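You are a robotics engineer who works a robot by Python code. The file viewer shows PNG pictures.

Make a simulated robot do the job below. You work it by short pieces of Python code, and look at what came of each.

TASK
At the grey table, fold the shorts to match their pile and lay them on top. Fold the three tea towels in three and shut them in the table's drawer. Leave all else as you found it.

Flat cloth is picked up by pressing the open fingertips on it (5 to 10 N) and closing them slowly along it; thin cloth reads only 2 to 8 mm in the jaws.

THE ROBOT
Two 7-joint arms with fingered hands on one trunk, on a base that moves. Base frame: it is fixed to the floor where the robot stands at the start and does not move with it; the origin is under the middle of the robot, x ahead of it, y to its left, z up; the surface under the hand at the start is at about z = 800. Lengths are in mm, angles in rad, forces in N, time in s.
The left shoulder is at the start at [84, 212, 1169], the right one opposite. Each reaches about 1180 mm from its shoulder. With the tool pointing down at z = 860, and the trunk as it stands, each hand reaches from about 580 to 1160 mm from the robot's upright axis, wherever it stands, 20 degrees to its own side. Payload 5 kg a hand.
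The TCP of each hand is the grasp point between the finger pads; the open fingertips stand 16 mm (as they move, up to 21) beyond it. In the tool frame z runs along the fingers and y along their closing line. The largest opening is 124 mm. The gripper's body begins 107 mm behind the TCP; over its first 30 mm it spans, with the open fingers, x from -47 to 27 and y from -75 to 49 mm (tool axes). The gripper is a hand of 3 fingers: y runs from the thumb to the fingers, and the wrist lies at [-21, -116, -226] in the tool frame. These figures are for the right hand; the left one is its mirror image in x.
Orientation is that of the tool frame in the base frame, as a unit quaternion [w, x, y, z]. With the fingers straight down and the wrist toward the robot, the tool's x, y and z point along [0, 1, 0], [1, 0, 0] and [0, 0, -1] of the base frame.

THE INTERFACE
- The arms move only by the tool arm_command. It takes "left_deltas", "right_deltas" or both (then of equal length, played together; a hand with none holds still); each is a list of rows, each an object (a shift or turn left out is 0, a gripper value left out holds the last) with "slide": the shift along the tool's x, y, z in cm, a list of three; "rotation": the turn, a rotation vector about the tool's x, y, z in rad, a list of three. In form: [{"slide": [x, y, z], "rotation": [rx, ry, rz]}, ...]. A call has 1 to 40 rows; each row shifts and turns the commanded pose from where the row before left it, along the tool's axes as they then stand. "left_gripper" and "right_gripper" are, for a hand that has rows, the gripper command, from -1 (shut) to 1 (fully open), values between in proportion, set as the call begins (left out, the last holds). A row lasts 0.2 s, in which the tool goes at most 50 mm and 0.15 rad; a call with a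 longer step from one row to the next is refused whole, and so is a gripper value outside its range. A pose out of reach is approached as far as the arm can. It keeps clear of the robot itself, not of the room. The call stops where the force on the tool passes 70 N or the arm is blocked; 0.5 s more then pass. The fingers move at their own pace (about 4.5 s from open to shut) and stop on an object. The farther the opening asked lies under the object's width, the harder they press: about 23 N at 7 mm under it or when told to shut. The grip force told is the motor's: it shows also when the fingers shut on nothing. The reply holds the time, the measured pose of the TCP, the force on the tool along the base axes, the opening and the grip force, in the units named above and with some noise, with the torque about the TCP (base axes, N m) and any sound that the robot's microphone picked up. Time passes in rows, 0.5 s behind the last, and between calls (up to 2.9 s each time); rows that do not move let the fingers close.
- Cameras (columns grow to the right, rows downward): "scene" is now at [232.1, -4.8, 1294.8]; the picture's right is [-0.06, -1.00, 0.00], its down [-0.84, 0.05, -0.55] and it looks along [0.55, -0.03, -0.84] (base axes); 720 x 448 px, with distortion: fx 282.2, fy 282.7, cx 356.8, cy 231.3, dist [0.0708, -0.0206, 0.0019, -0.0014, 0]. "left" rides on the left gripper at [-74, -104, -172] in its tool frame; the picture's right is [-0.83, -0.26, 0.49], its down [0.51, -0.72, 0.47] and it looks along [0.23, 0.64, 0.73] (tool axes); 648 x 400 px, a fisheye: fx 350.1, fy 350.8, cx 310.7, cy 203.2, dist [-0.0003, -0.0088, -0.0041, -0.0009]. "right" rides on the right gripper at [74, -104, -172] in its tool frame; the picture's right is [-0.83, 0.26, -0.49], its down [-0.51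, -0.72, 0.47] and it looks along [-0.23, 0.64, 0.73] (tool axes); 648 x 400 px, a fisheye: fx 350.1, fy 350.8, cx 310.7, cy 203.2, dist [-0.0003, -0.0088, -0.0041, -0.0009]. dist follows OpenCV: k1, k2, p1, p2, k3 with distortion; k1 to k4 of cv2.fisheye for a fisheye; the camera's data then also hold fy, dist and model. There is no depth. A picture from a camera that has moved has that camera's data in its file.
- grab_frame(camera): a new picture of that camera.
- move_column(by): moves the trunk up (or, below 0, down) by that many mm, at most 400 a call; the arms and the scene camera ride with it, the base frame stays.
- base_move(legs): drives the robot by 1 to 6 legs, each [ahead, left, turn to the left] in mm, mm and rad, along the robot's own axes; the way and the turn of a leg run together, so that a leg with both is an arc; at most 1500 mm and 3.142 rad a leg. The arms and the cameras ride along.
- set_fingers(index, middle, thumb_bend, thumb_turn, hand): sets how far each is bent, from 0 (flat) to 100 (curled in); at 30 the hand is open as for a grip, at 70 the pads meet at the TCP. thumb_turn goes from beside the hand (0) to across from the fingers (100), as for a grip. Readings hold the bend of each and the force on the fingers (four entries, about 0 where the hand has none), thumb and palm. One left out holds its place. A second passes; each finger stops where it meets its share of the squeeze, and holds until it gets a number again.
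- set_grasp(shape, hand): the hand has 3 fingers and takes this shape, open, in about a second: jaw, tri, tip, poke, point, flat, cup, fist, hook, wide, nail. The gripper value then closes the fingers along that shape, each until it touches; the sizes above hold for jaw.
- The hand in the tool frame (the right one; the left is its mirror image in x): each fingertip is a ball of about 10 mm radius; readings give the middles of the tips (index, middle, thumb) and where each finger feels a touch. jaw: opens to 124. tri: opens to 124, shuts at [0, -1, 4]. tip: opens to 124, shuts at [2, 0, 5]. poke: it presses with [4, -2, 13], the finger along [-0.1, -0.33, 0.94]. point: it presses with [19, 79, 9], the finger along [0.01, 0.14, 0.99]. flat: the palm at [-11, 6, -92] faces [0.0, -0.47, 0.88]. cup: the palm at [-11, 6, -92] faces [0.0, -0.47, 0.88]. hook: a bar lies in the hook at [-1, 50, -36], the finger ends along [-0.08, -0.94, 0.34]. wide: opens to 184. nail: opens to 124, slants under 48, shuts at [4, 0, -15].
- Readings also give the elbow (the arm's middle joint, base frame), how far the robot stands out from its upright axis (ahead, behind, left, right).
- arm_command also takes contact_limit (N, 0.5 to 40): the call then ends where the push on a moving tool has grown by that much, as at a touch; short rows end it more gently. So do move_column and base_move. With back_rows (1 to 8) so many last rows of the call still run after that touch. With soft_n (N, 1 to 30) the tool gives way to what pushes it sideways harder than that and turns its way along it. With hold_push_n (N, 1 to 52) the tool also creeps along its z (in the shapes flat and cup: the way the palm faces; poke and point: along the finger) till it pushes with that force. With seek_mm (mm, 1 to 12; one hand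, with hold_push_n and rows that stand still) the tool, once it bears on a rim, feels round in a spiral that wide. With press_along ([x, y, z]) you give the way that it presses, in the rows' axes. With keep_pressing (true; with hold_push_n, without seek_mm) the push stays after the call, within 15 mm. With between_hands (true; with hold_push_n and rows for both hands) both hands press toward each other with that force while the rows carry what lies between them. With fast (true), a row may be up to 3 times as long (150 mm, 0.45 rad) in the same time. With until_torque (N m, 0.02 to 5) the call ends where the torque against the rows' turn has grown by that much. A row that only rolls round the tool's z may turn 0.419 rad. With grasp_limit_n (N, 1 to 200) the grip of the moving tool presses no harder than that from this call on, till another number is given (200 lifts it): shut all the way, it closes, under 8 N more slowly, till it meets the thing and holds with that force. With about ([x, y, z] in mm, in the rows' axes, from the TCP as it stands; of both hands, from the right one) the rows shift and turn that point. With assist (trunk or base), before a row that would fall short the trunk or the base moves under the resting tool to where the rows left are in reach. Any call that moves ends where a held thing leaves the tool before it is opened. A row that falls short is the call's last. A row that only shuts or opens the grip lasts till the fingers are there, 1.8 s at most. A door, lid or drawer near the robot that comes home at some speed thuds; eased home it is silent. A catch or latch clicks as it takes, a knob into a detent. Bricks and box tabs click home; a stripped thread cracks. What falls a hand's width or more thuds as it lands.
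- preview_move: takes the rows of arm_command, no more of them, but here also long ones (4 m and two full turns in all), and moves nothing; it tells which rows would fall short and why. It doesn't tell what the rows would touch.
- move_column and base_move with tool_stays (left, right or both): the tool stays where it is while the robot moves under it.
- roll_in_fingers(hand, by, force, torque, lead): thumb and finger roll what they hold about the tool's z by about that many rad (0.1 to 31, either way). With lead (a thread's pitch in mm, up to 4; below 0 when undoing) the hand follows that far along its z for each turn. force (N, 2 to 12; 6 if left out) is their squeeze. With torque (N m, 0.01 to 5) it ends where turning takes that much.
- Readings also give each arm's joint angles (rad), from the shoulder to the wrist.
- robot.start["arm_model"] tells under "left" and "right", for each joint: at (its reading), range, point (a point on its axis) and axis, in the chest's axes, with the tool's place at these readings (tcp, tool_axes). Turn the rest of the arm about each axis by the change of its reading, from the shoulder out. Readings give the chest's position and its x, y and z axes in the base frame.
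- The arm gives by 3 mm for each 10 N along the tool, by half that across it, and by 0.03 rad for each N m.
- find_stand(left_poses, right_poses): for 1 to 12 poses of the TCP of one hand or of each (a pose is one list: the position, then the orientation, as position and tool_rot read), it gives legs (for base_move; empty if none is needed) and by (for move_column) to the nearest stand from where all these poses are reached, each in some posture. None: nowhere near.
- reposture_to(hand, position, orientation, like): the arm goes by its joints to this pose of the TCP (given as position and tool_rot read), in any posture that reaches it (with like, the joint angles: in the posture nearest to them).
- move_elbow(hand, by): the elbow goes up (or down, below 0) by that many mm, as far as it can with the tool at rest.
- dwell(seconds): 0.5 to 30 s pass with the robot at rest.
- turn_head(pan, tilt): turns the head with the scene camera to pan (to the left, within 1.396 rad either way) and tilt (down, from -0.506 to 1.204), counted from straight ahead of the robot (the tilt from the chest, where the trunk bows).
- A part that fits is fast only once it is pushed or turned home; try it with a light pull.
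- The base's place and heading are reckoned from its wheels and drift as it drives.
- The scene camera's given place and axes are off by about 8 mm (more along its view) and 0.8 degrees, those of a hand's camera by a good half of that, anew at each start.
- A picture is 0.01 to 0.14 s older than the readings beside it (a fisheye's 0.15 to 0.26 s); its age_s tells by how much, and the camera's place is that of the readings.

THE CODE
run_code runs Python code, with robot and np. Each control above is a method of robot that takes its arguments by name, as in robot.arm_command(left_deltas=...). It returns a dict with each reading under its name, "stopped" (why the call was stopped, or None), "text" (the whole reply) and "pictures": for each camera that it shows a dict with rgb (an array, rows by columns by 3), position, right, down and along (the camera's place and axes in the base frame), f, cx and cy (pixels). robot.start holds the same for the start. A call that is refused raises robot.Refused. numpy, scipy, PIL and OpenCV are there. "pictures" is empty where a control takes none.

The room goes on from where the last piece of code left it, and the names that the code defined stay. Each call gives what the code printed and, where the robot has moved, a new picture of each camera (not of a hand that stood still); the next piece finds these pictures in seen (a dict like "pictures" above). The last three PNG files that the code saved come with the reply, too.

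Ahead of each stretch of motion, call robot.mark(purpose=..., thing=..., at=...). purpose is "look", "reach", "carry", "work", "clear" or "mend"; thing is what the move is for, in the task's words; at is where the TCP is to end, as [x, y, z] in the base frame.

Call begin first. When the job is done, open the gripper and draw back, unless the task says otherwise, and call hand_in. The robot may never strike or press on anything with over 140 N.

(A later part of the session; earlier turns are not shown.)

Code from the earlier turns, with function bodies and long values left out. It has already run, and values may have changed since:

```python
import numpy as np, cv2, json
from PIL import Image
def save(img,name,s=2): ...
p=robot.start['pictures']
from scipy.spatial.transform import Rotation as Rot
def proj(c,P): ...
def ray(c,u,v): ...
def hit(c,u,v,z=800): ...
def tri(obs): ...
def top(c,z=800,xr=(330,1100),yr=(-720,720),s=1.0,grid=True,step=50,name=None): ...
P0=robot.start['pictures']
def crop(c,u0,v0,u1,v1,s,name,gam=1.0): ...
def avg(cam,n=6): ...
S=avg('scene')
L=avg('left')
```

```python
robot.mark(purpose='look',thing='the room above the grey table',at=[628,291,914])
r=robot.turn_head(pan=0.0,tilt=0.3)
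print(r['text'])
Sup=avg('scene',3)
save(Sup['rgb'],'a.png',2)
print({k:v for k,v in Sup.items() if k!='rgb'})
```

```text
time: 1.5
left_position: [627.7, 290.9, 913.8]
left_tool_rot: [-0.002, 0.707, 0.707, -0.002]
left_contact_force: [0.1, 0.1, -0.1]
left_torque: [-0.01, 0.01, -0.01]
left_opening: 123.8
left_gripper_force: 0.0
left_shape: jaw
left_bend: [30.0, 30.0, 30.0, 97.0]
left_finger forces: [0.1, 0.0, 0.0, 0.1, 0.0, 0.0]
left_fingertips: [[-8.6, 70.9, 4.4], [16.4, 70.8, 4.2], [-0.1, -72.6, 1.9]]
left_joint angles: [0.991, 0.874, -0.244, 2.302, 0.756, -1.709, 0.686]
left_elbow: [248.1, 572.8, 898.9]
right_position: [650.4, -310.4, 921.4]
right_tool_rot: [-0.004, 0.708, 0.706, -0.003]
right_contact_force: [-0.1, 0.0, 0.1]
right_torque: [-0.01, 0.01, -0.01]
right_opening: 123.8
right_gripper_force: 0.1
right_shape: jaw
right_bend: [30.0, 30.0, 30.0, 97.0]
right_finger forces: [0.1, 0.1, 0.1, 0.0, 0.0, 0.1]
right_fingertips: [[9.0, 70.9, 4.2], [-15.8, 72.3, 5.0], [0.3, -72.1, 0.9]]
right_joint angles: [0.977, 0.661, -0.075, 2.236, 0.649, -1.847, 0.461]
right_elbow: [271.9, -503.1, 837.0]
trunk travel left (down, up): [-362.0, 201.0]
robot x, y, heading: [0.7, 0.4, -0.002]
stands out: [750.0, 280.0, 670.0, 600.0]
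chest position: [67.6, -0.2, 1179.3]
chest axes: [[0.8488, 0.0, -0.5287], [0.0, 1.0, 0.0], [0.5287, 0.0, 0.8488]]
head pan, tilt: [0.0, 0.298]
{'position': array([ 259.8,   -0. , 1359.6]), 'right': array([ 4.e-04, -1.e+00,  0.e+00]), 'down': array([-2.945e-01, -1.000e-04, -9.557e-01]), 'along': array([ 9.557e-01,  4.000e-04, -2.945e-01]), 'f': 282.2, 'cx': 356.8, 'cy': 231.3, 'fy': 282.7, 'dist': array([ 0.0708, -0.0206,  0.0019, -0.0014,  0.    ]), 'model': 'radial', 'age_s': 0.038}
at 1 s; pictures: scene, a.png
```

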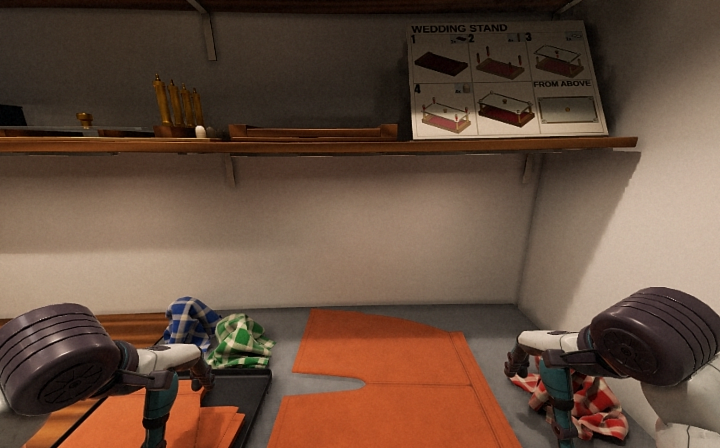

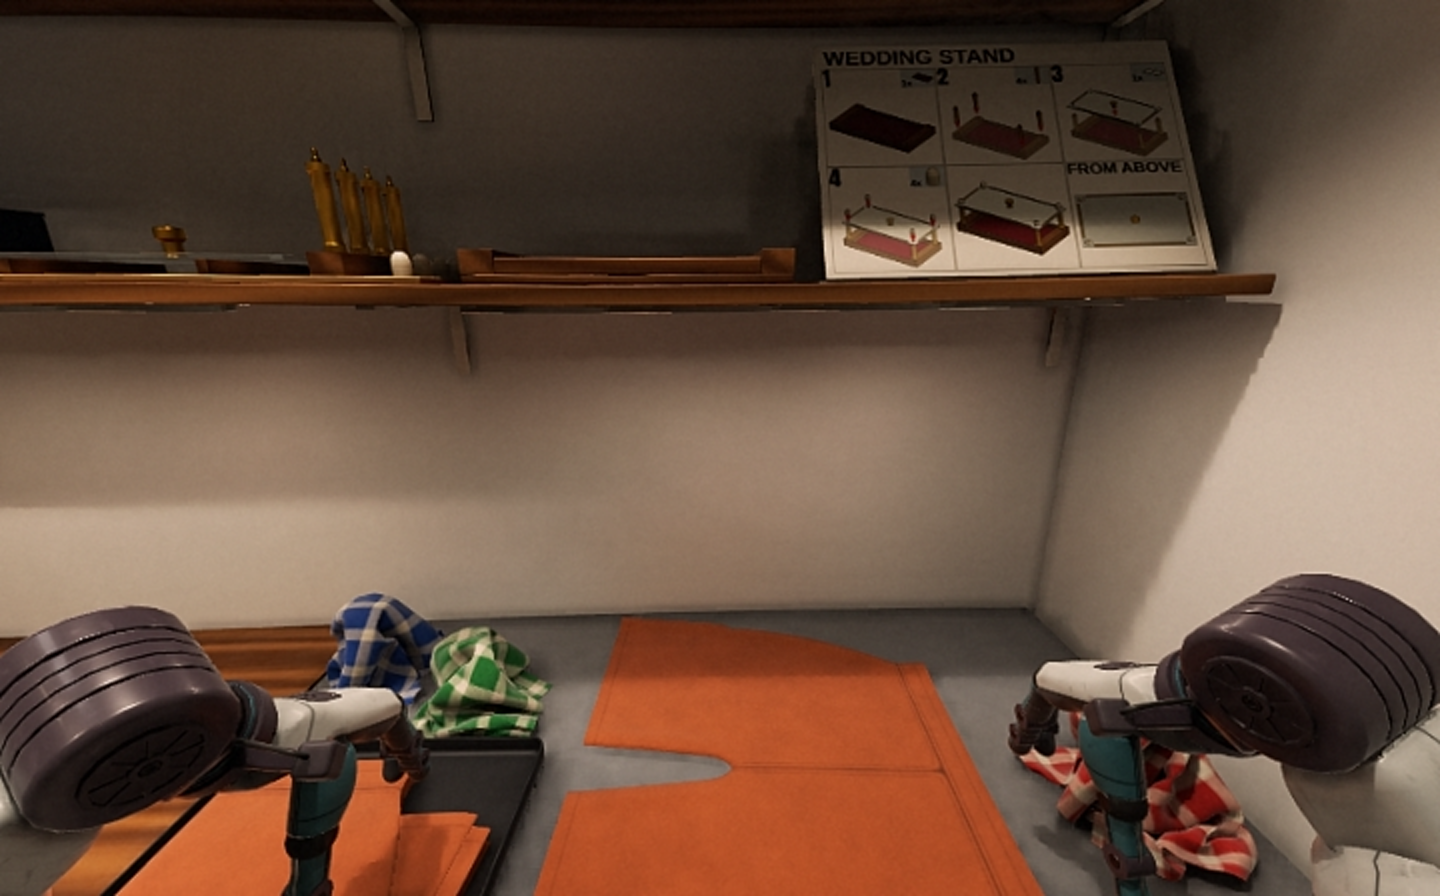

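```python
np.set_printoptions(precision=1,suppress=True,linewidth=160)
# wall from baseboard on floor
for u,v in [(486,287),(510,350),(543,445),(475,290),(497,350),(528,445)]: print('floor',u,v,hit(S,u,v,0))
print('table corners',hit(S,508,62),hit(Sup,516,304),hit(S,20,307),hit(S,634,249),hit(Sup,250,307),hit(S,215,81))
d=ray(Sup,637,143); t=(-575-Sup['position'][1])/d[1]; print('shelf end',Sup['position']+d*t)
for u,v in [(637,137),(636,147),(528,183),(232,187),(232,155)]:
    d=ray(Sup,u,v); print(u,v,np.round(d/d[0],3))
AM=robot.start['arm_model']
def fk(h,q):
    m=AM[h]; R=np.eye(3); t=np.zeros(3); pts=[]
    for i in range(7):
        p=np.array(m['point'][i]); a=np.array(m['axis'][i]); a=a/np.linalg.norm(a)
        pts.append(R@p+t)
        Ri=Rot.from_rotvec(a*(q[i]-m['at'][i])).as_matrix()
        t=R@(p-Ri@p)+t; R=R@Ri
    return R@np.array(m['tcp'])+t, R@np.array(m['tool_axes']).T, np.array(pts)
def chest(r): return np.array(r['chest position']),np.array(r['chest axes']).T
def q2R(q): return Rot.from_quat([q[1],q[2],q[3],q[0]]).as_matrix()
def R2q(R): q=Rot.from_matrix(R).as_quat(); return [q[3],q[0],q[1],q[2]]
R0=np.array([[0,1,0],[1,0,0],[0,0,-1.]]).T
def Rz(a): return Rot.from_euler('z',a,degrees=True).as_matrix()
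def Ry(a): return Rot.from_euler('y',a,degrees=True).as_matrix()
def Rx(a): return Rot.from_euler('x',a,degrees=True).as_matrix()
def ori(yaw=0,pitch=0,roll=0):
    # pitch>0: fingers point forward (along the hand's heading); roll about heading
    return Rz(yaw)@Ry(-pitch)@Rx(roll)@R0
cp,cR=chest(r)
for h in ('left','right'):
    p,R,pts=fk(h,r[h+'_joint angles']); print(h,cp+cR@p,(cp+pts@cR.T))
last=r
def rows_for(p0,Ra,targets):
    rows=[];p=np.array(p0,float);R=Ra
    for pt,Rt in targets:
        rows.append({'slide':list((R.T@(np.array(pt)-p))/10),'rotation':list(Rot.from_matrix(R.T@Rt).as_rotvec())})
        p=np.array(pt,float);R=Rt
    return rows
def pose(h,r=None):
    r=r or last
    return np.array(r[h+'_position'],float),q2R(r[h+'_tool_rot'])
pv=robot.preview_move(left_deltas=rows_for(*pose('left'),[([1090,130,900],ori(-45)),([1090,130,816],ori(-45)),([800,130,1050],ori(-45)),([540,130,830],ori(-45))]),
 right_deltas=rows_for(*pose('right'),[([990,-280,900],ori(45)),([990,-280,816],ori(45)),([800,-280,950],ori(45)),([640,-280,830],ori(45))]))
print(pv)
```

```text
floor 486 287 [ 719.6 -656.1    0. ]
floor 510 350 [ 441.2 -665.1   -0. ]
floor 543 445 [ 131.5 -663.2    0. ]
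floor 475 290 [ 707.4 -599.8    0. ]
floor 497 350 [ 443.4 -611.3    0. ]
floor 528 445 [ 133.7 -610.5    0. ]
table corners [1182.9 -560.7  800. ] [1183.9 -578.   800. ] [438.8 553.5 800. ] [ 481.  -557.5  800. ] [1159.6  381.9  800. ] [1131.1  373.9  800. ]
shelf end [ 892.  -575.  1355.1]
637 137 [ 1.  -0.9  0. ]
636 147 [ 1.  -0.9 -0. ]
528 183 [ 1.  -0.6 -0.1]
232 187 [ 1.   0.4 -0.1]
232 155 [ 1.   0.4 -0. ]
left [627.9 291.2 913.2] [[  84.6  127.7 1168.7]
 [  84.6  211.5 1168.7]
 [ 123.3  321.6 1085.1]
 [ 248.1  572.9  898.8]
 [ 353.6  500.9  969.2]
 [ 513.7  312.6 1139.5]
 [ 546.5  312.6 1095.4]]
right [ 650.4 -310.3  921.2] [[  84.6 -128.2 1168.7]
 [  84.6 -211.9 1168.7]
 [ 130.7 -300.1 1065.2]
 [ 271.9 -503.6  837. ]
 [ 376.8 -459.5  928.1]
 [ 536.8 -331.7 1147.8]
 [ 569.4 -331.7 1103.6]]
{'stopped': None, 'text': 'left hand would fall short: row 1, 2 (row 1: the arm is stretched; short by 16.0 mm and 0.017 rad; another posture of the arm reaches the last pose; with assist the robot looks for a place from which the rows are in reach)\nleft fingertips at the last pose, as now bent (base frame): [[584.0, 73.0, 826.0], [602.0, 90.0, 825.0], [489.0, 181.0, 828.0]]\nright fingertips at the last pose, as now bent (base frame): [[684.0, -223.0, 826.0], [702.0, -240.0, 825.0], [589.0, -331.0, 828.0]]', 'left hand would fall short': 'row 1, 2 (row 1: the arm is stretched; short by 16.0 mm and 0.017 rad; another posture of the arm reaches the last pose; with assist the robot looks for a place from which the rows are in reach)', 'left fingertips at the last pose, as now bent (base frame)': [[584.0, 73.0, 826.0], [602.0, 90.0, 825.0], [489.0, 181.0, 828.0]], 'right fingertips at the last pose, as now bent (base frame)': [[684.0, -223.0, 826.0], [702.0, -240.0, 825.0], [589.0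, -331.0, 828.0]], 'pictures': {}}
at 1 s; pictures: scene
```

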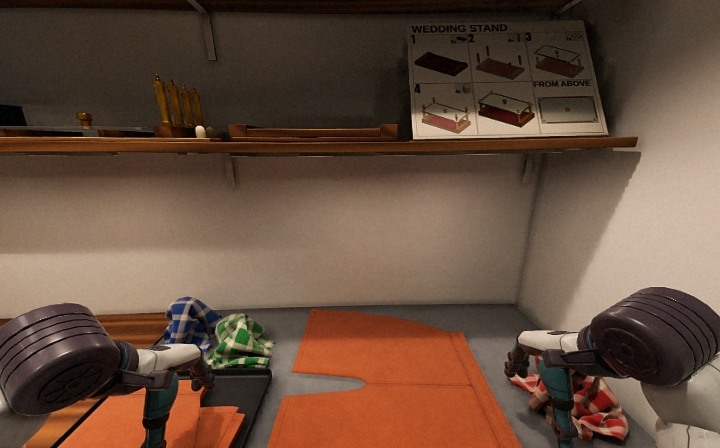

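```python
from scipy.optimize import least_squares
def fkJ(h,q):
    m=AM[h]; R=np.eye(3); t=np.zeros(3); pts=[];axs=[]
    for i in range(7):
        p=np.array(m['point'][i]); a=np.array(m['axis'][i]); a=a/np.linalg.norm(a)
        pts.append(R@p+t); axs.append(R@a)
        th=q[i]-m['at'][i]; K=np.array([[0,-a[2],a[1]],[a[2],0,-a[0]],[-a[1],a[0],0]])
        Ri=np.eye(3)+np.sin(th)*K+(1-np.cos(th))*K@K
        t=R@(p-Ri@p)+t; R=R@Ri
    P=R@np.array(m['tcp'])+t; pts=np.array(pts);axs=np.array(axs)
    J=np.vstack([np.cross(axs,P-pts).T,200*axs.T])
    return P,R@np.array(m['tool_axes']).T,pts,J
def ik(h,P,R,q0,ch,it=60,bias=None):
    cp,cR=ch; Pc=cR.T@(np.array(P,float)-cp); Rc=cR.T@R
    rg=np.array(AM[h]['range']); q=np.array(q0,float)
    for k in range(it):
        p,Rr,pts,J=fkJ(h,q)
        e=np.r_[Pc-p,200*Rot.from_matrix(Rc@Rr.T).as_rotvec()]
        if np.linalg.norm(e)<0.3: break
        W=np.ones(7)
        for rep in range(2):
            Jw=J*W; dq=W*(Jw.T@np.linalg.solve(Jw@Jw.T+100*np.eye(6),e))
            at=((q<=rg[:,0]+0.031)&(dq<0))|((q>=rg[:,1]-0.031)&(dq>0))
            if not at.any(): break
            W[at]=0
        dq*=min(1,0.3/(np.abs(dq).max()+1e-9)); q=np.clip(q+dq,rg[:,0]+0.03,rg[:,1]-0.03)
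    return q,float(np.linalg.norm(e)),cp+pts@cR.T
def track(h,targets,r=None,ch=None,q=None,p0=None,show=True):
    r=r or last; ch=ch or chest(r); q=np.array(r[h+'_joint angles']) if q is None else q
    p,R,_=fk(h,q); p=ch[0]+ch[1]@p; R=ch[1]@R; out=[]
    for P,Rt in targets:
        P=np.array(P,float); rv=Rot.from_matrix(Rt@R.T).as_rotvec()
        n=int(max(np.linalg.norm(P-p)/40,np.linalg.norm(rv)/0.12))+1; worst=0
        for i in range(1,n+1):
            q,e,pts=ik(h,p+(P-p)*i/n,Rot.from_rotvec(rv*i/n).as_matrix()@R,q,ch,it=15); worst=max(worst,e)
        if show: print(h,P,'err %.1f worst %.1f'%(e,worst),'q',np.array2string(q,precision=2),'elbow',pts[3],'wrist',pts[5])
        p,R=P,Rt; out.append((q,e,pts))
    return out
def chest_at(bx,by,yaw=0,dz=0,r=None):
    cp,cR=chest(robot.start); return np.array([bx,by,0])+Rz(yaw)@(cp+[0,0,dz]),Rz(yaw)@cR
for b in [(0,100,0,0),(40,100,0,150)]:
    print(b); ch=chest_at(*b)
    track('left',[([1075,140,816],ori()),([818,140,1000],ori()),([580,140,830],ori()),([790,-40,900],ori(-90)),([790,-40,816],ori(-90))],ch=ch)
    track('right',[([985,-285,816],ori()),([818,-285,950],ori()),([660,-285,830],ori()),([545,-40,900],ori(-90)),([545,-40,816],ori(-90))],ch=ch)
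def PZ(p,R): return list(map(float,p))+list(map(float,R2q(R)))
print(robot.find_stand(left_poses=[PZ([1075,140,816],ori()),PZ([580,140,830],ori())],right_poses=[PZ([985,-285,816],ori()),PZ([660,-285,830],ori())]))
print(robot.find_stand(left_poses=[PZ([790,-40,816],ori(-90)),PZ([790,-40,1100],ori(-90))],right_poses=[PZ([545,-40,816],ori(-90)),PZ([545,-40,1100],ori(-90))]))
```

```text
(0, 100, 0, 0)
left [1075.  140.  816.] err 0.3 worst 0.3 q [ 1.75  0.03 -0.7   0.64  0.4  -1.09  0.42] elbow [ 539.3  301.2 1016.3] wrist [ 958.9  161.3 1041.4]
left [ 818.  140. 1000.] err 0.0 worst 0.1 q [ 1.55  0.29 -0.64  1.77  0.45 -1.87  0.7 ] elbow [490.7 427.1 941.1] wrist [ 702.2  161.4 1225.4]
left [580. 140. 830.] err 0.0 worst 0.0 q [ 1.09  0.46 -0.78  2.35  0.26 -1.93  0.94] elbow [331.4 500.7 803.4] wrist [ 464.2  161.4 1055.5]
left [790. -40. 900.] err 0.0 worst 0.0 q [ 1.63  0.16 -0.82  1.34  1.29 -1.5  -0.66] elbow [514.3 360.3 961.1] wrist [ 811.3   75.7 1125.5]
left [790. -40. 816.] err 0.0 worst 0.0 q [ 1.54  0.16 -0.86  1.31  1.25 -1.42 -0.74] elbow [494.2 361.9 924.1] wrist [ 811.3   75.7 1041.5]
right [ 985. -285.  816.] err 0.0 worst 0.0 q [ 1.44  0.45 -0.31  1.12  0.52 -1.27  0.06] elbow [ 443.2 -311.2  920. ] wrist [ 869.2 -306.3 1041.6]
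right [ 818. -285.  950.] err 0.0 worst 0.0 q [ 1.27  0.63 -0.17  1.74  0.64 -1.68  0.24] elbow [ 366.8 -390.4  898.6] wrist [ 702.2 -306.3 1175.5]
right [ 660. -285.  830.] err 0.0 worst 0.0 q [ 0.75  0.72  0.04  2.12  0.65 -1.57  0.33] elbow [ 187.7 -426.8  821.8] wrist [ 544.2 -306.4 1055.5]
right [545. -40. 900.] err 28.3 worst 28.3 q [ 2.28  0.65 -1.82  2.18  1.56 -1.98  2.97] elbow [ 484.4 -372.1 1219.8] wrist [ 541.7   58.4 1132.7]
right [545. -40. 816.] err 29.0 worst 29.4 q [ 2.06  0.66 -1.78  2.15  1.36 -1.98  2.97] elbow [ 483.4 -376.4 1134.5] wrist [ 540.7   54.3 1048.4]
(40, 100, 0, 150)
left [1075.  140.  816.] err 0.2 worst 0.2 q [ 1.56  0.04 -0.71  0.67  0.32 -0.95  0.48] elbow [ 543.2  308.  1084.4] wrist [ 959.   161.3 1041.5]
left [ 818.  140. 1000.] err 0.0 worst 0.3 q [ 1.29  0.34 -0.68  1.87  0.32 -1.72  0.73] elbow [453.6 448.6 997.6] wrist [ 702.2  161.4 1225.4]
left [580. 140. 830.] err 0.0 worst 0.0 q [ 0.81  0.52 -0.85  2.27  0.02 -1.63  0.96] elbow [256.4 524.3 909.5] wrist [ 464.2  161.4 1055.5]
left [790. -40. 900.] err 0.0 worst 0.0 q [ 1.5   0.25 -1.01  1.4   1.29 -1.27 -0.69] elbow [ 516.8  399.4 1056.8] wrist [ 811.3   75.7 1125.5]
left [790. -40. 816.] err 0.0 worst 0.0 q [ 1.43  0.23 -1.03  1.3   1.27 -1.18 -0.8 ] elbow [ 498.2  388.8 1027.8] wrist [ 811.3   75.7 1041.5]
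right [ 985. -285.  816.] err 0.0 worst 0.0 q [ 1.24  0.44 -0.29  1.12  0.5  -1.08  0.05] elbow [ 427.9 -307.7 1002.7] wrist [ 869.2 -306.3 1041.6]
right [ 818. -285.  950.] err 0.0 worst 0.0 q [ 0.98  0.65 -0.14  1.81  0.59 -1.46  0.25] elbow [ 314.  -396.1  981.8] wrist [ 702.2 -306.3 1175.6]
right [ 660. -285.  830.] err 0.0 worst 0.0 q [ 0.47  0.68  0.02  2.07  0.53 -1.26  0.31] elbow [ 128.7 -414.9  946.8] wrist [ 544.2 -306.3 1055.6]
right [545. -40. 900.] err 17.2 worst 17.2 q [ 0.5  -0.37 -0.27  2.23 -1.21 -1.98  1.13] elbow [132.2  70.7 875.1] wrist [ 504.6   76.6 1115. ]
right [545. -40. 816.] err 0.0 worst 8.3 q [ 0.45 -0.36 -0.21  2.1  -1.12 -1.93  1.27] elbow [114.   65.3 873. ] wrist [ 523.6   75.8 1041.5]
{'stopped': None, 'text': 'legs: [[300.0, 0.0, 0.0]]\nby: 200.0', 'legs': [[300.0, 0.0, 0.0]], 'by': 200.0, 'pictures': {}}
{'stopped': None, 'text': 'legs: [[75.0, 0.0, 0.0]]\nby: 0.0', 'legs': [[75.0, 0.0, 0.0]], 'by': 0.0, 'pictures': {}}
at 1 s; pictures: scene
```

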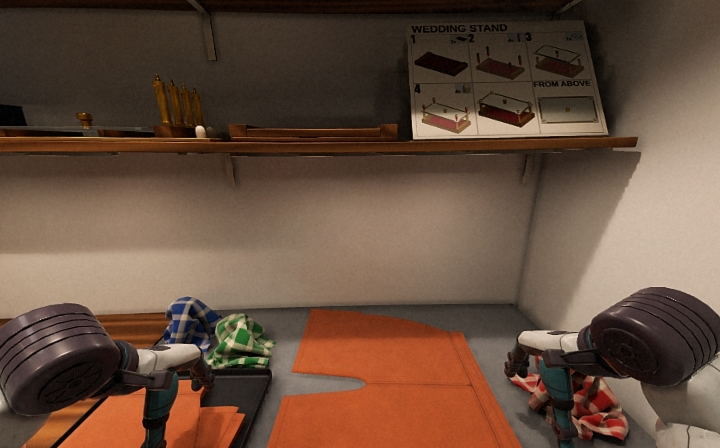

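```python
robot.mark(purpose='look',thing='the room left of the robot and the pile',at=[628,291,914])
last=robot.turn_head(pan=0.75,tilt=0.75)
Sl=avg('scene',4)
save(Sl['rgb'],'a.png',2)
top(Sl,xr=(0,1300),yr=(-100,1400),s=1.0,step=100,name='t0.png')
```

```text
at 3 s; pictures: scene, a.png, t0.png
```

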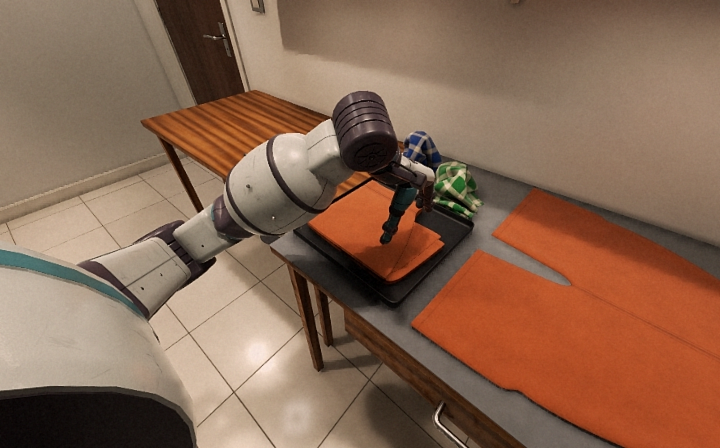

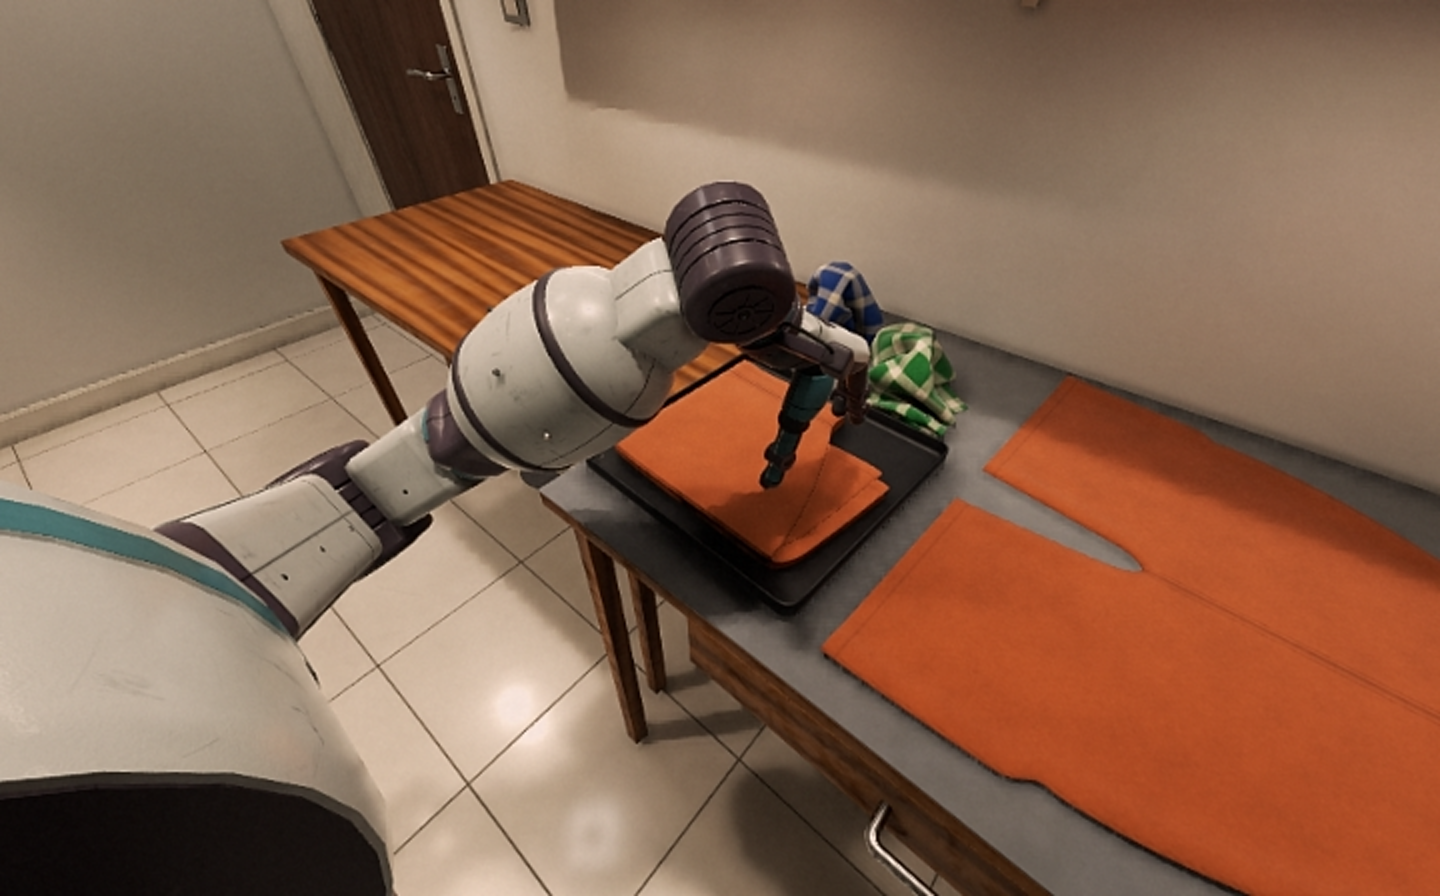

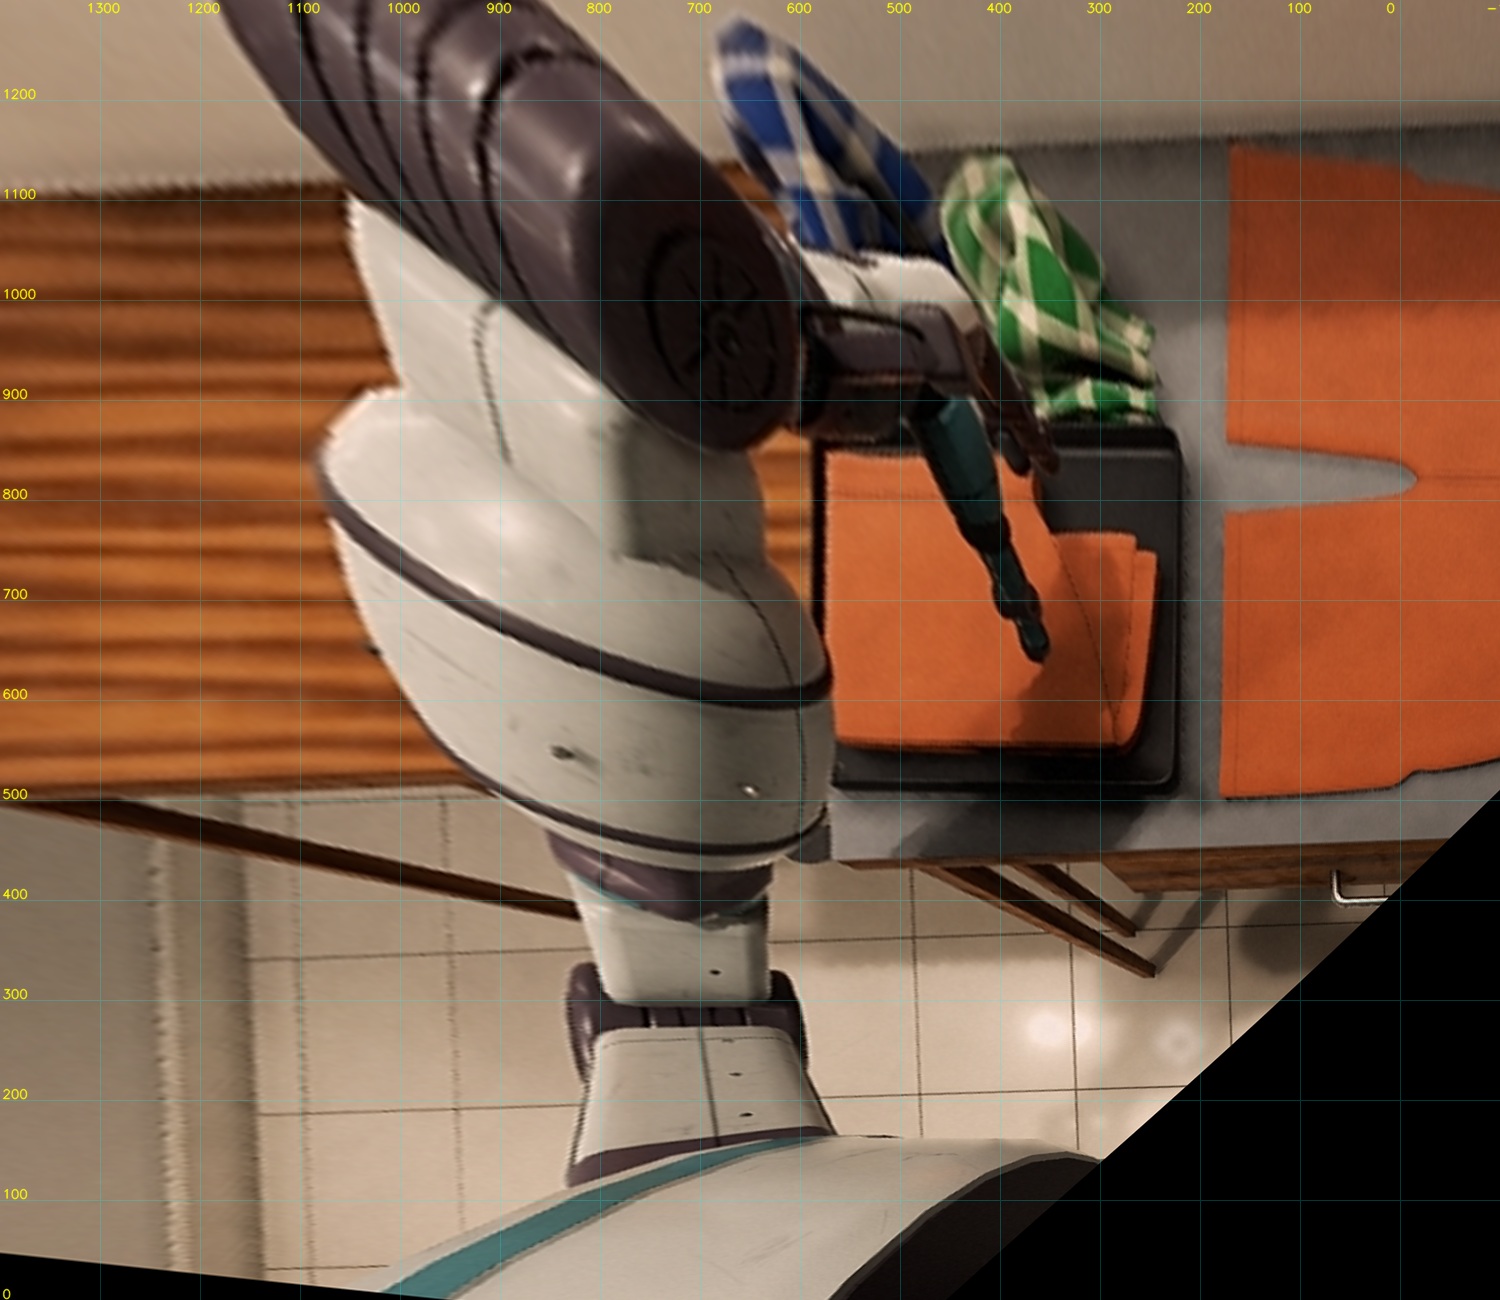

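```python
def pv(Lt=None,Rt=None,base=None,quiet=False):
    # targets in base frame; base=(x,y,yawdeg) hypothetical stand
    bx,by,bh=last['robot x, y, heading']
    def tf(T):
        if base is None: return T
        A=Rz(np.degrees(bh))@Rz(-base[2])
        return [(A@(np.array(p,float)-[base[0],base[1],0])+[bx,by,0],A@R) for p,R in T]
    kw={}
    if Lt: kw['left_deltas']=rows_for(*pose('left'),tf(Lt))
    if Rt: kw['right_deltas']=rows_for(*pose('right'),tf(Rt))
    try: o=robot.preview_move(**kw)
    except robot.Refused as e: print('refused',e); return
    t=' | '.join(l for l in o['text'].split('\n') if 'fingertips' not in l)
    if not quiet: print(base,t)
    return t
L1=[([1075,140,880],ori()),([1075,140,816],ori()),([818,140,1000],ori()),([580,140,830],ori()),([550,140,880],ori())]
R1=[([985,-285,880],ori()),([985,-285,816],ori()),([818,-285,950],ori()),([660,-285,830],ori()),([630,-285,880],ori())]
for b in [(0,120,0),(40,120,0),(20,200,0),(40,200,0),(0,200,-10)]: pv(L1,R1,b)
L2=[([790,-40,900],ori(-90)),([790,-40,816],ori(-90)),([790,-40,1120],ori(-90)),([760,510,1150],ori(0)),([560,510,860],ori(0))]
R2=[([545,-40,900],ori(-90)),([545,-40,816],ori(-90)),([545,-40,1120],ori(-90)),([760,265,1150],ori(0)),([560,265,860],ori(0))]
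print()
for b in [(0,120,0),(0,200,0),(-50,300,0),(-50,300,-20),(-50,400,-30),(0,450,-40)]: pv(L2,R2,b)
```

```text
(0, 120, 0) every row is in reach
(40, 120, 0) every row is in reach
(20, 200, 0) every row is in reach
(40, 200, 0) every row is in reach
(0, 200, -10) every row is in reach

(0, 120, 0) right hand would fall short: row 1, 2, 3 (row 1: joint 6, 7 at its end (1 is at the shoulder); short by 12.0 mm and 0.105 rad; another posture of the arm reaches the last pose; with assist the robot looks for a place from which the rows are in reach)
(0, 200, 0) every row is in reach
(-50, 300, 0) every row is in reach
(-50, 300, -20) every row is in reach
(-50, 400, -30) left hand would fall short: row 5 (row 5: joint 4 at its end (1 is at the shoulder); short by 64.0 mm and 0.0 rad; the last pose is in reach with the trunk moved by 100.0 mm; with assist the robot looks for a place from which the rows are in reach)
(0, 450, -40) left hand would fall short: row 5 (row 5: joint 4 at its end (1 is at the shoulder); short by 181.0 mm and 0.0 rad; the last pose is in reach with the trunk moved by 150.0 mm; with assist the robot looks for a place from which the rows are in reach)
at 3 s; pictures: scene
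```

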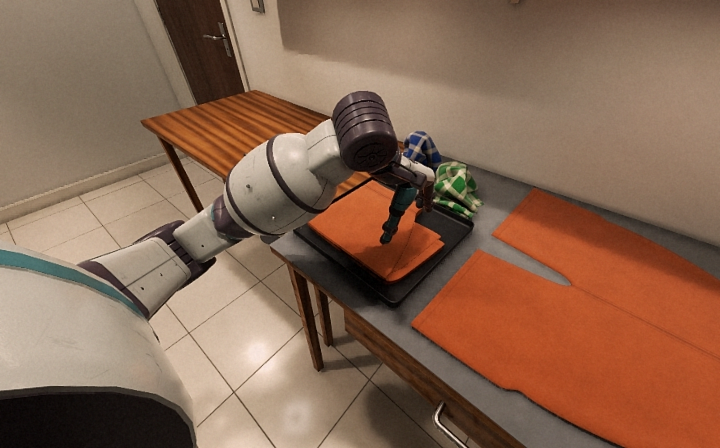

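```python
def show(r=None):
    r=r or last
    print('t',r['time'],'stopped',r['stopped'],'base',r['robot x, y, heading'],'chest',r['chest position'],'out',r['stands out'])
    for h in ('left','right'):
        print(' ',h,r[h+'_position'],'F',r[h+'_contact_force'],'open',r[h+'_opening'],'gf',r[h+'_gripper_force'],'ff',r[h+'_finger forces'],'elbow',r[h+'_elbow'],'q',r[h+'_joint angles'])
    ex=[l for l in r['text'].split('\n') if not any(l.startswith(k) for k in ('time','left_','right_','trunk','robot x','stands','chest','head'))]
    if ex: print('  >>',ex)
robot.mark(purpose='reach',thing='the shorts',at=[643,501,914])
last=robot.base_move(legs=[[15,210,0]]); show()
last=robot.turn_head(pan=-0.1,tilt=0.95)
S1=avg('scene',5);L1c=avg('left',3);R1c=avg('right',3)
top(S1,xr=(400,1250),s=1.2,name='t0.png')
```

```text
t 5.5 stopped None base [17.1, 210.1, -0.005] chest [82.6, 206.6, 1179.4] out [750.0, 280.0, 670.0, 600.0]
  left [643.7, 496.0, 914.0] F [-0.2, -0.1, -0.2] open 123.8 gf 0.0 ff [0.0, 0.1, 0.0, 0.0, 0.0, 0.0] elbow [265.0, 780.0, 899.0] q [0.991, 0.874, -0.244, 2.302, 0.756, -1.709, 0.688]
  right [664.6, -105.4, 921.4] F [0.0, 0.0, 0.0] open 123.8 gf 0.0 ff [0.0, 0.1, 0.1, 0.0, 0.0, 0.0] elbow [286.0, -297.1, 837.0] q [0.977, 0.661, -0.075, 2.236, 0.649, -1.847, 0.461]
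at 7 s; pictures: scene, right, left, t0.png
```

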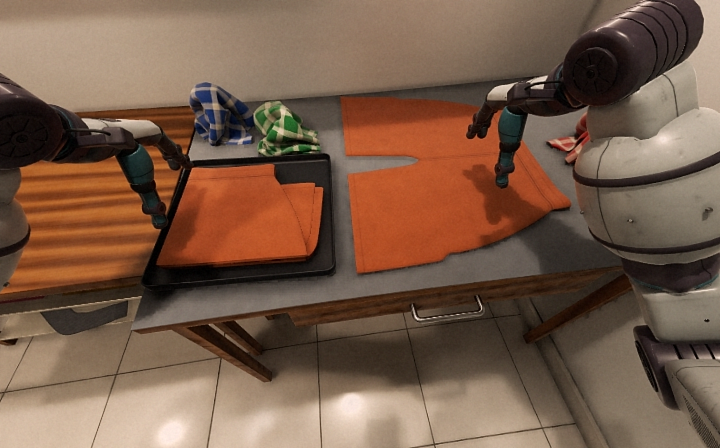

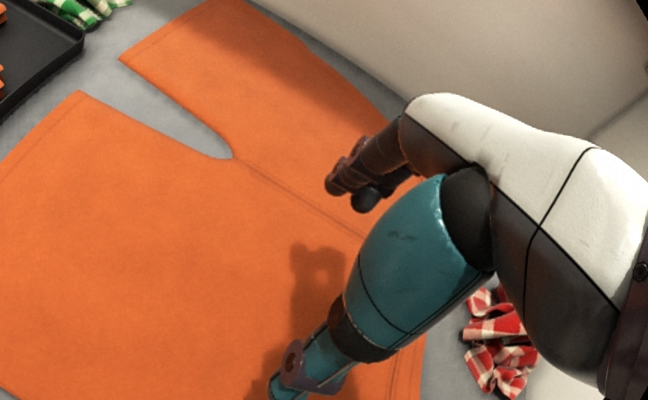

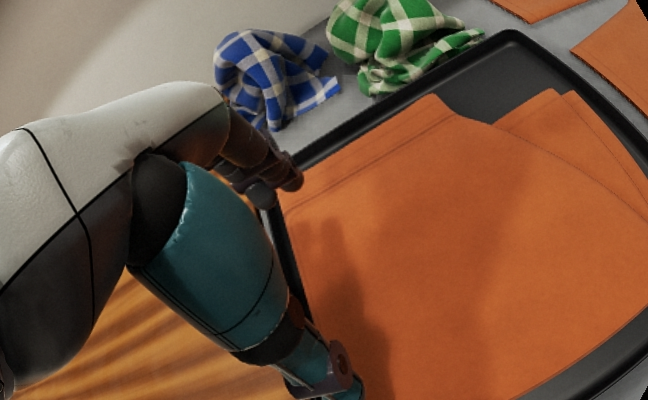

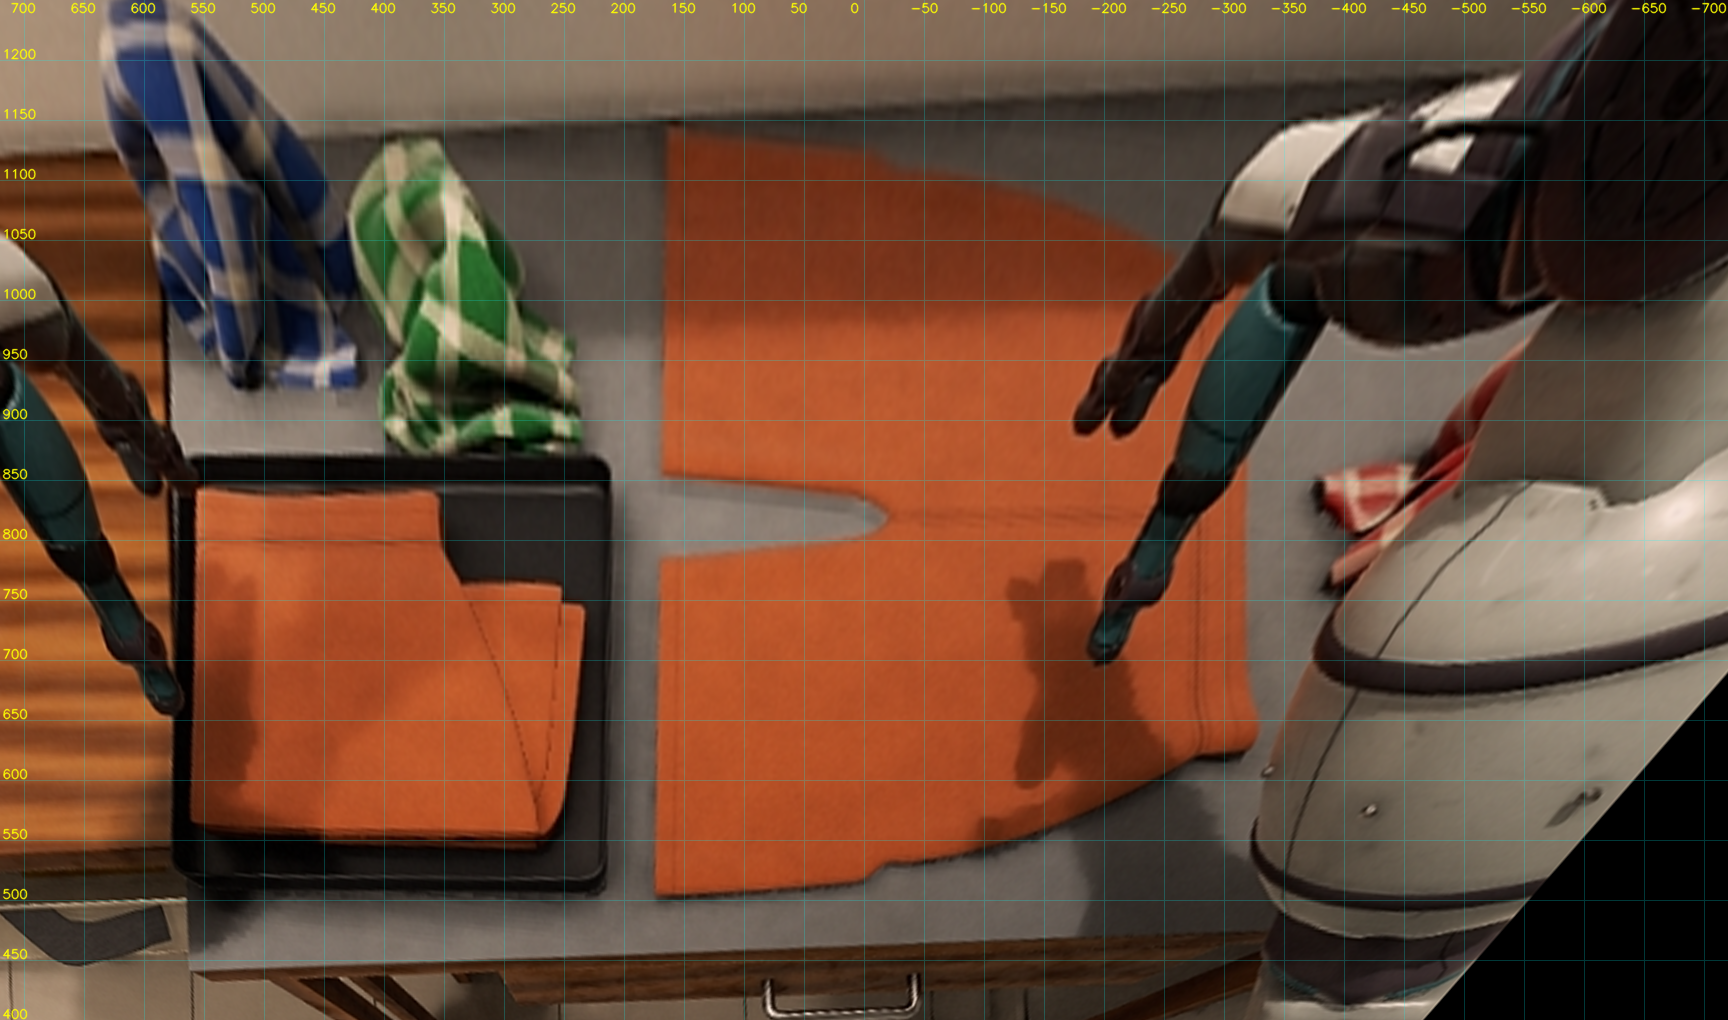

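```python
R0c=P0['right']
views={'S':(S,'scene',0),'Sup':(Sup,'scene',0),'Sl':(Sl,'scene',0),'S1':(S1,'scene',1),'L0':(L,'left',0),'R0':(R0c,'right',0),'L1':(L1c,'left',1),'R1':(R1c,'right',1)}
obs={
'A':{'S':(256.5,258.5),'Sl':(412,326),'S1':(358,274),'L0':(579,387)},
'B':{'S':(272.5,159.5),'Sup':(282,397),'Sl':(477,249.5),'S1':(348,174),'L0':(423,128),'L1':(570,50),'R1':(80,90)},
'C':{'S':(276.5,140.5),'Sup':(292,372),'Sl':(492,234),'S1':(345,155),'L0':(393,93),'L1':(531,23),'R1':(119,59)},
'D':{'S':(284.5,79),'Sup':(311,309),'Sl':(534,188),'S1':(341,96),'L0':(326,16)},
'F':{'S':(446.5,96),'Sup':(463,332),'R0':(342,101)},
'G':{'S':(484,200),'S1':(571,207),'R0':(238,354)},
'P1':{'S1':(273,163),'L1':(433,93)},
'P2':{'S':(110,147),'S1':(192,167)},
'P3':{'S':(232.5,166.5),'Sup':(238,406.5),'Sl':(439,235),'S1':(316,182),'L0':(365,187),'L1':(553,88)},
'P4':{'S':(240.5,171),'Sup':(245,413),'Sl':(445,243.5),'S1':(323,187),'L0':(389,188),'L1':(573,90)},
'P5':{'S':(49,243.5),'Sl':(307,223),'S1':(158,263)},
}
def orange(im):
    im=im.astype(np.float32); return im[...,0]-im[...,2]
tiles=[];obs2={}
for k,o in obs.items():
    obs2[k]={}
    for vn,(u,v) in o.items():
        c=views[vn][0]; g=cv2.GaussianBlur(orange(c['rgb']),(0,0),0.7)
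        pt=cv2.cornerSubPix(g,np.array([[[u,v]]],np.float32),(3,3),(-1,-1),(3,30,0.01))[0,0]
        if np.hypot(pt[0]-u,pt[1]-v)>2.0: pt=np.array([u,v])
        obs2[k][vn]=tuple(map(float,pt))
        pa=cv2.getRectSubPix(c['rgb'],(17,17),(float(pt[0]),float(pt[1]))); pa=cv2.resize(pa,(170,170),interpolation=cv2.INTER_CUBIC)
        cv2.circle(pa,(85,85),2,(0,255,255),-1); cv2.putText(pa,k+' '+vn,(3,14),0,0.5,(255,255,0),1); tiles.append(pa)
while len(tiles)%9: tiles.append(np.zeros((170,170,3),np.uint8))
Image.fromarray(np.vstack([np.hstack(tiles[i:i+9]) for i in range(0,len(tiles),9)])).save('a.png')
def adj(c,e):
    c=dict(c); M=np.array([c['right'],c['down'],c['along']]).T
    c['position']=c['position']+M@e[:3]; M2=M@Rot.from_rotvec(e[3:6]).as_matrix()
    c['right'],c['down'],c['along']=M2.T; return c
names=list(obs2)
X0=np.array([tri([(views[v][0],*uv) for v,uv in obs2[k].items()])[0] for k in names])
def unpack(x): return {'scene':x[0:6],'left':x[6:12],'right':x[12:18]},x[18:20],x[20],x[21:].reshape(-1,3)
def res(x):
    E,b,zt,X=unpack(x); out=[]
    for k,P in zip(names,X):
        for vn,uv in obs2[k].items():
            c,cam,st=views[vn]; c=adj(c,E[cam]); Pp=P-(np.r_[b,0] if st==0 else 0)
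            out+=list((proj(c,Pp)-uv)/(0.5 if cam=='scene' else 0.9))
        if k in 'ABCDF': out.append((P[2]-zt)/1.5)
    out+=list(E['scene']/[4,4,6,.008,.008,.008])+list(E['left']/[3,3,4,.005,.005,.005])+list(E['right']/[3,3,4,.005,.005,.005])+list(b/3)+[(zt-803)/6]
    return np.array(out)
sol=least_squares(res,np.r_[np.zeros(20),803,X0.ravel()],loss='soft_l1',x_scale='jac')
CE,b,zt,X=unpack(sol.x)
print({k:np.array2string(v,precision=4) for k,v in CE.items()},b,zt,np.sqrt(np.mean(sol.fun**2)))
for k,P in zip(names,X): print(k,P)
```

```text
{'scene': '[ 5.6366  4.2582 -6.2682  0.004  -0.0066  0.0059]', 'left': '[-5.1985 -0.4164  7.3274 -0.0034  0.0003 -0.002 ]', 'right': '[-0.277   0.1131 -2.9333 -0.0002  0.0004  0.0008]'} [ 1.  -0.3] 808.7789408644032 0.9879267171886954
A [494.6 170.7 809.5]
B [777.1 168.3 807.7]
C [846.4 166.9 808.3]
D [1128.1  163.9  809.5]
F [1004.6 -318.   809.1]
G [ 611.4 -311.2  809.7]
P1 [801.9 346.5 833.8]
P2 [805.9 535.5 834.6]
P3 [728.9 248.2 833.2]
P4 [716.3 229.7 828.9]
P5 [540.7 531.1 840.4]
at 7 s; pictures: a.png
```

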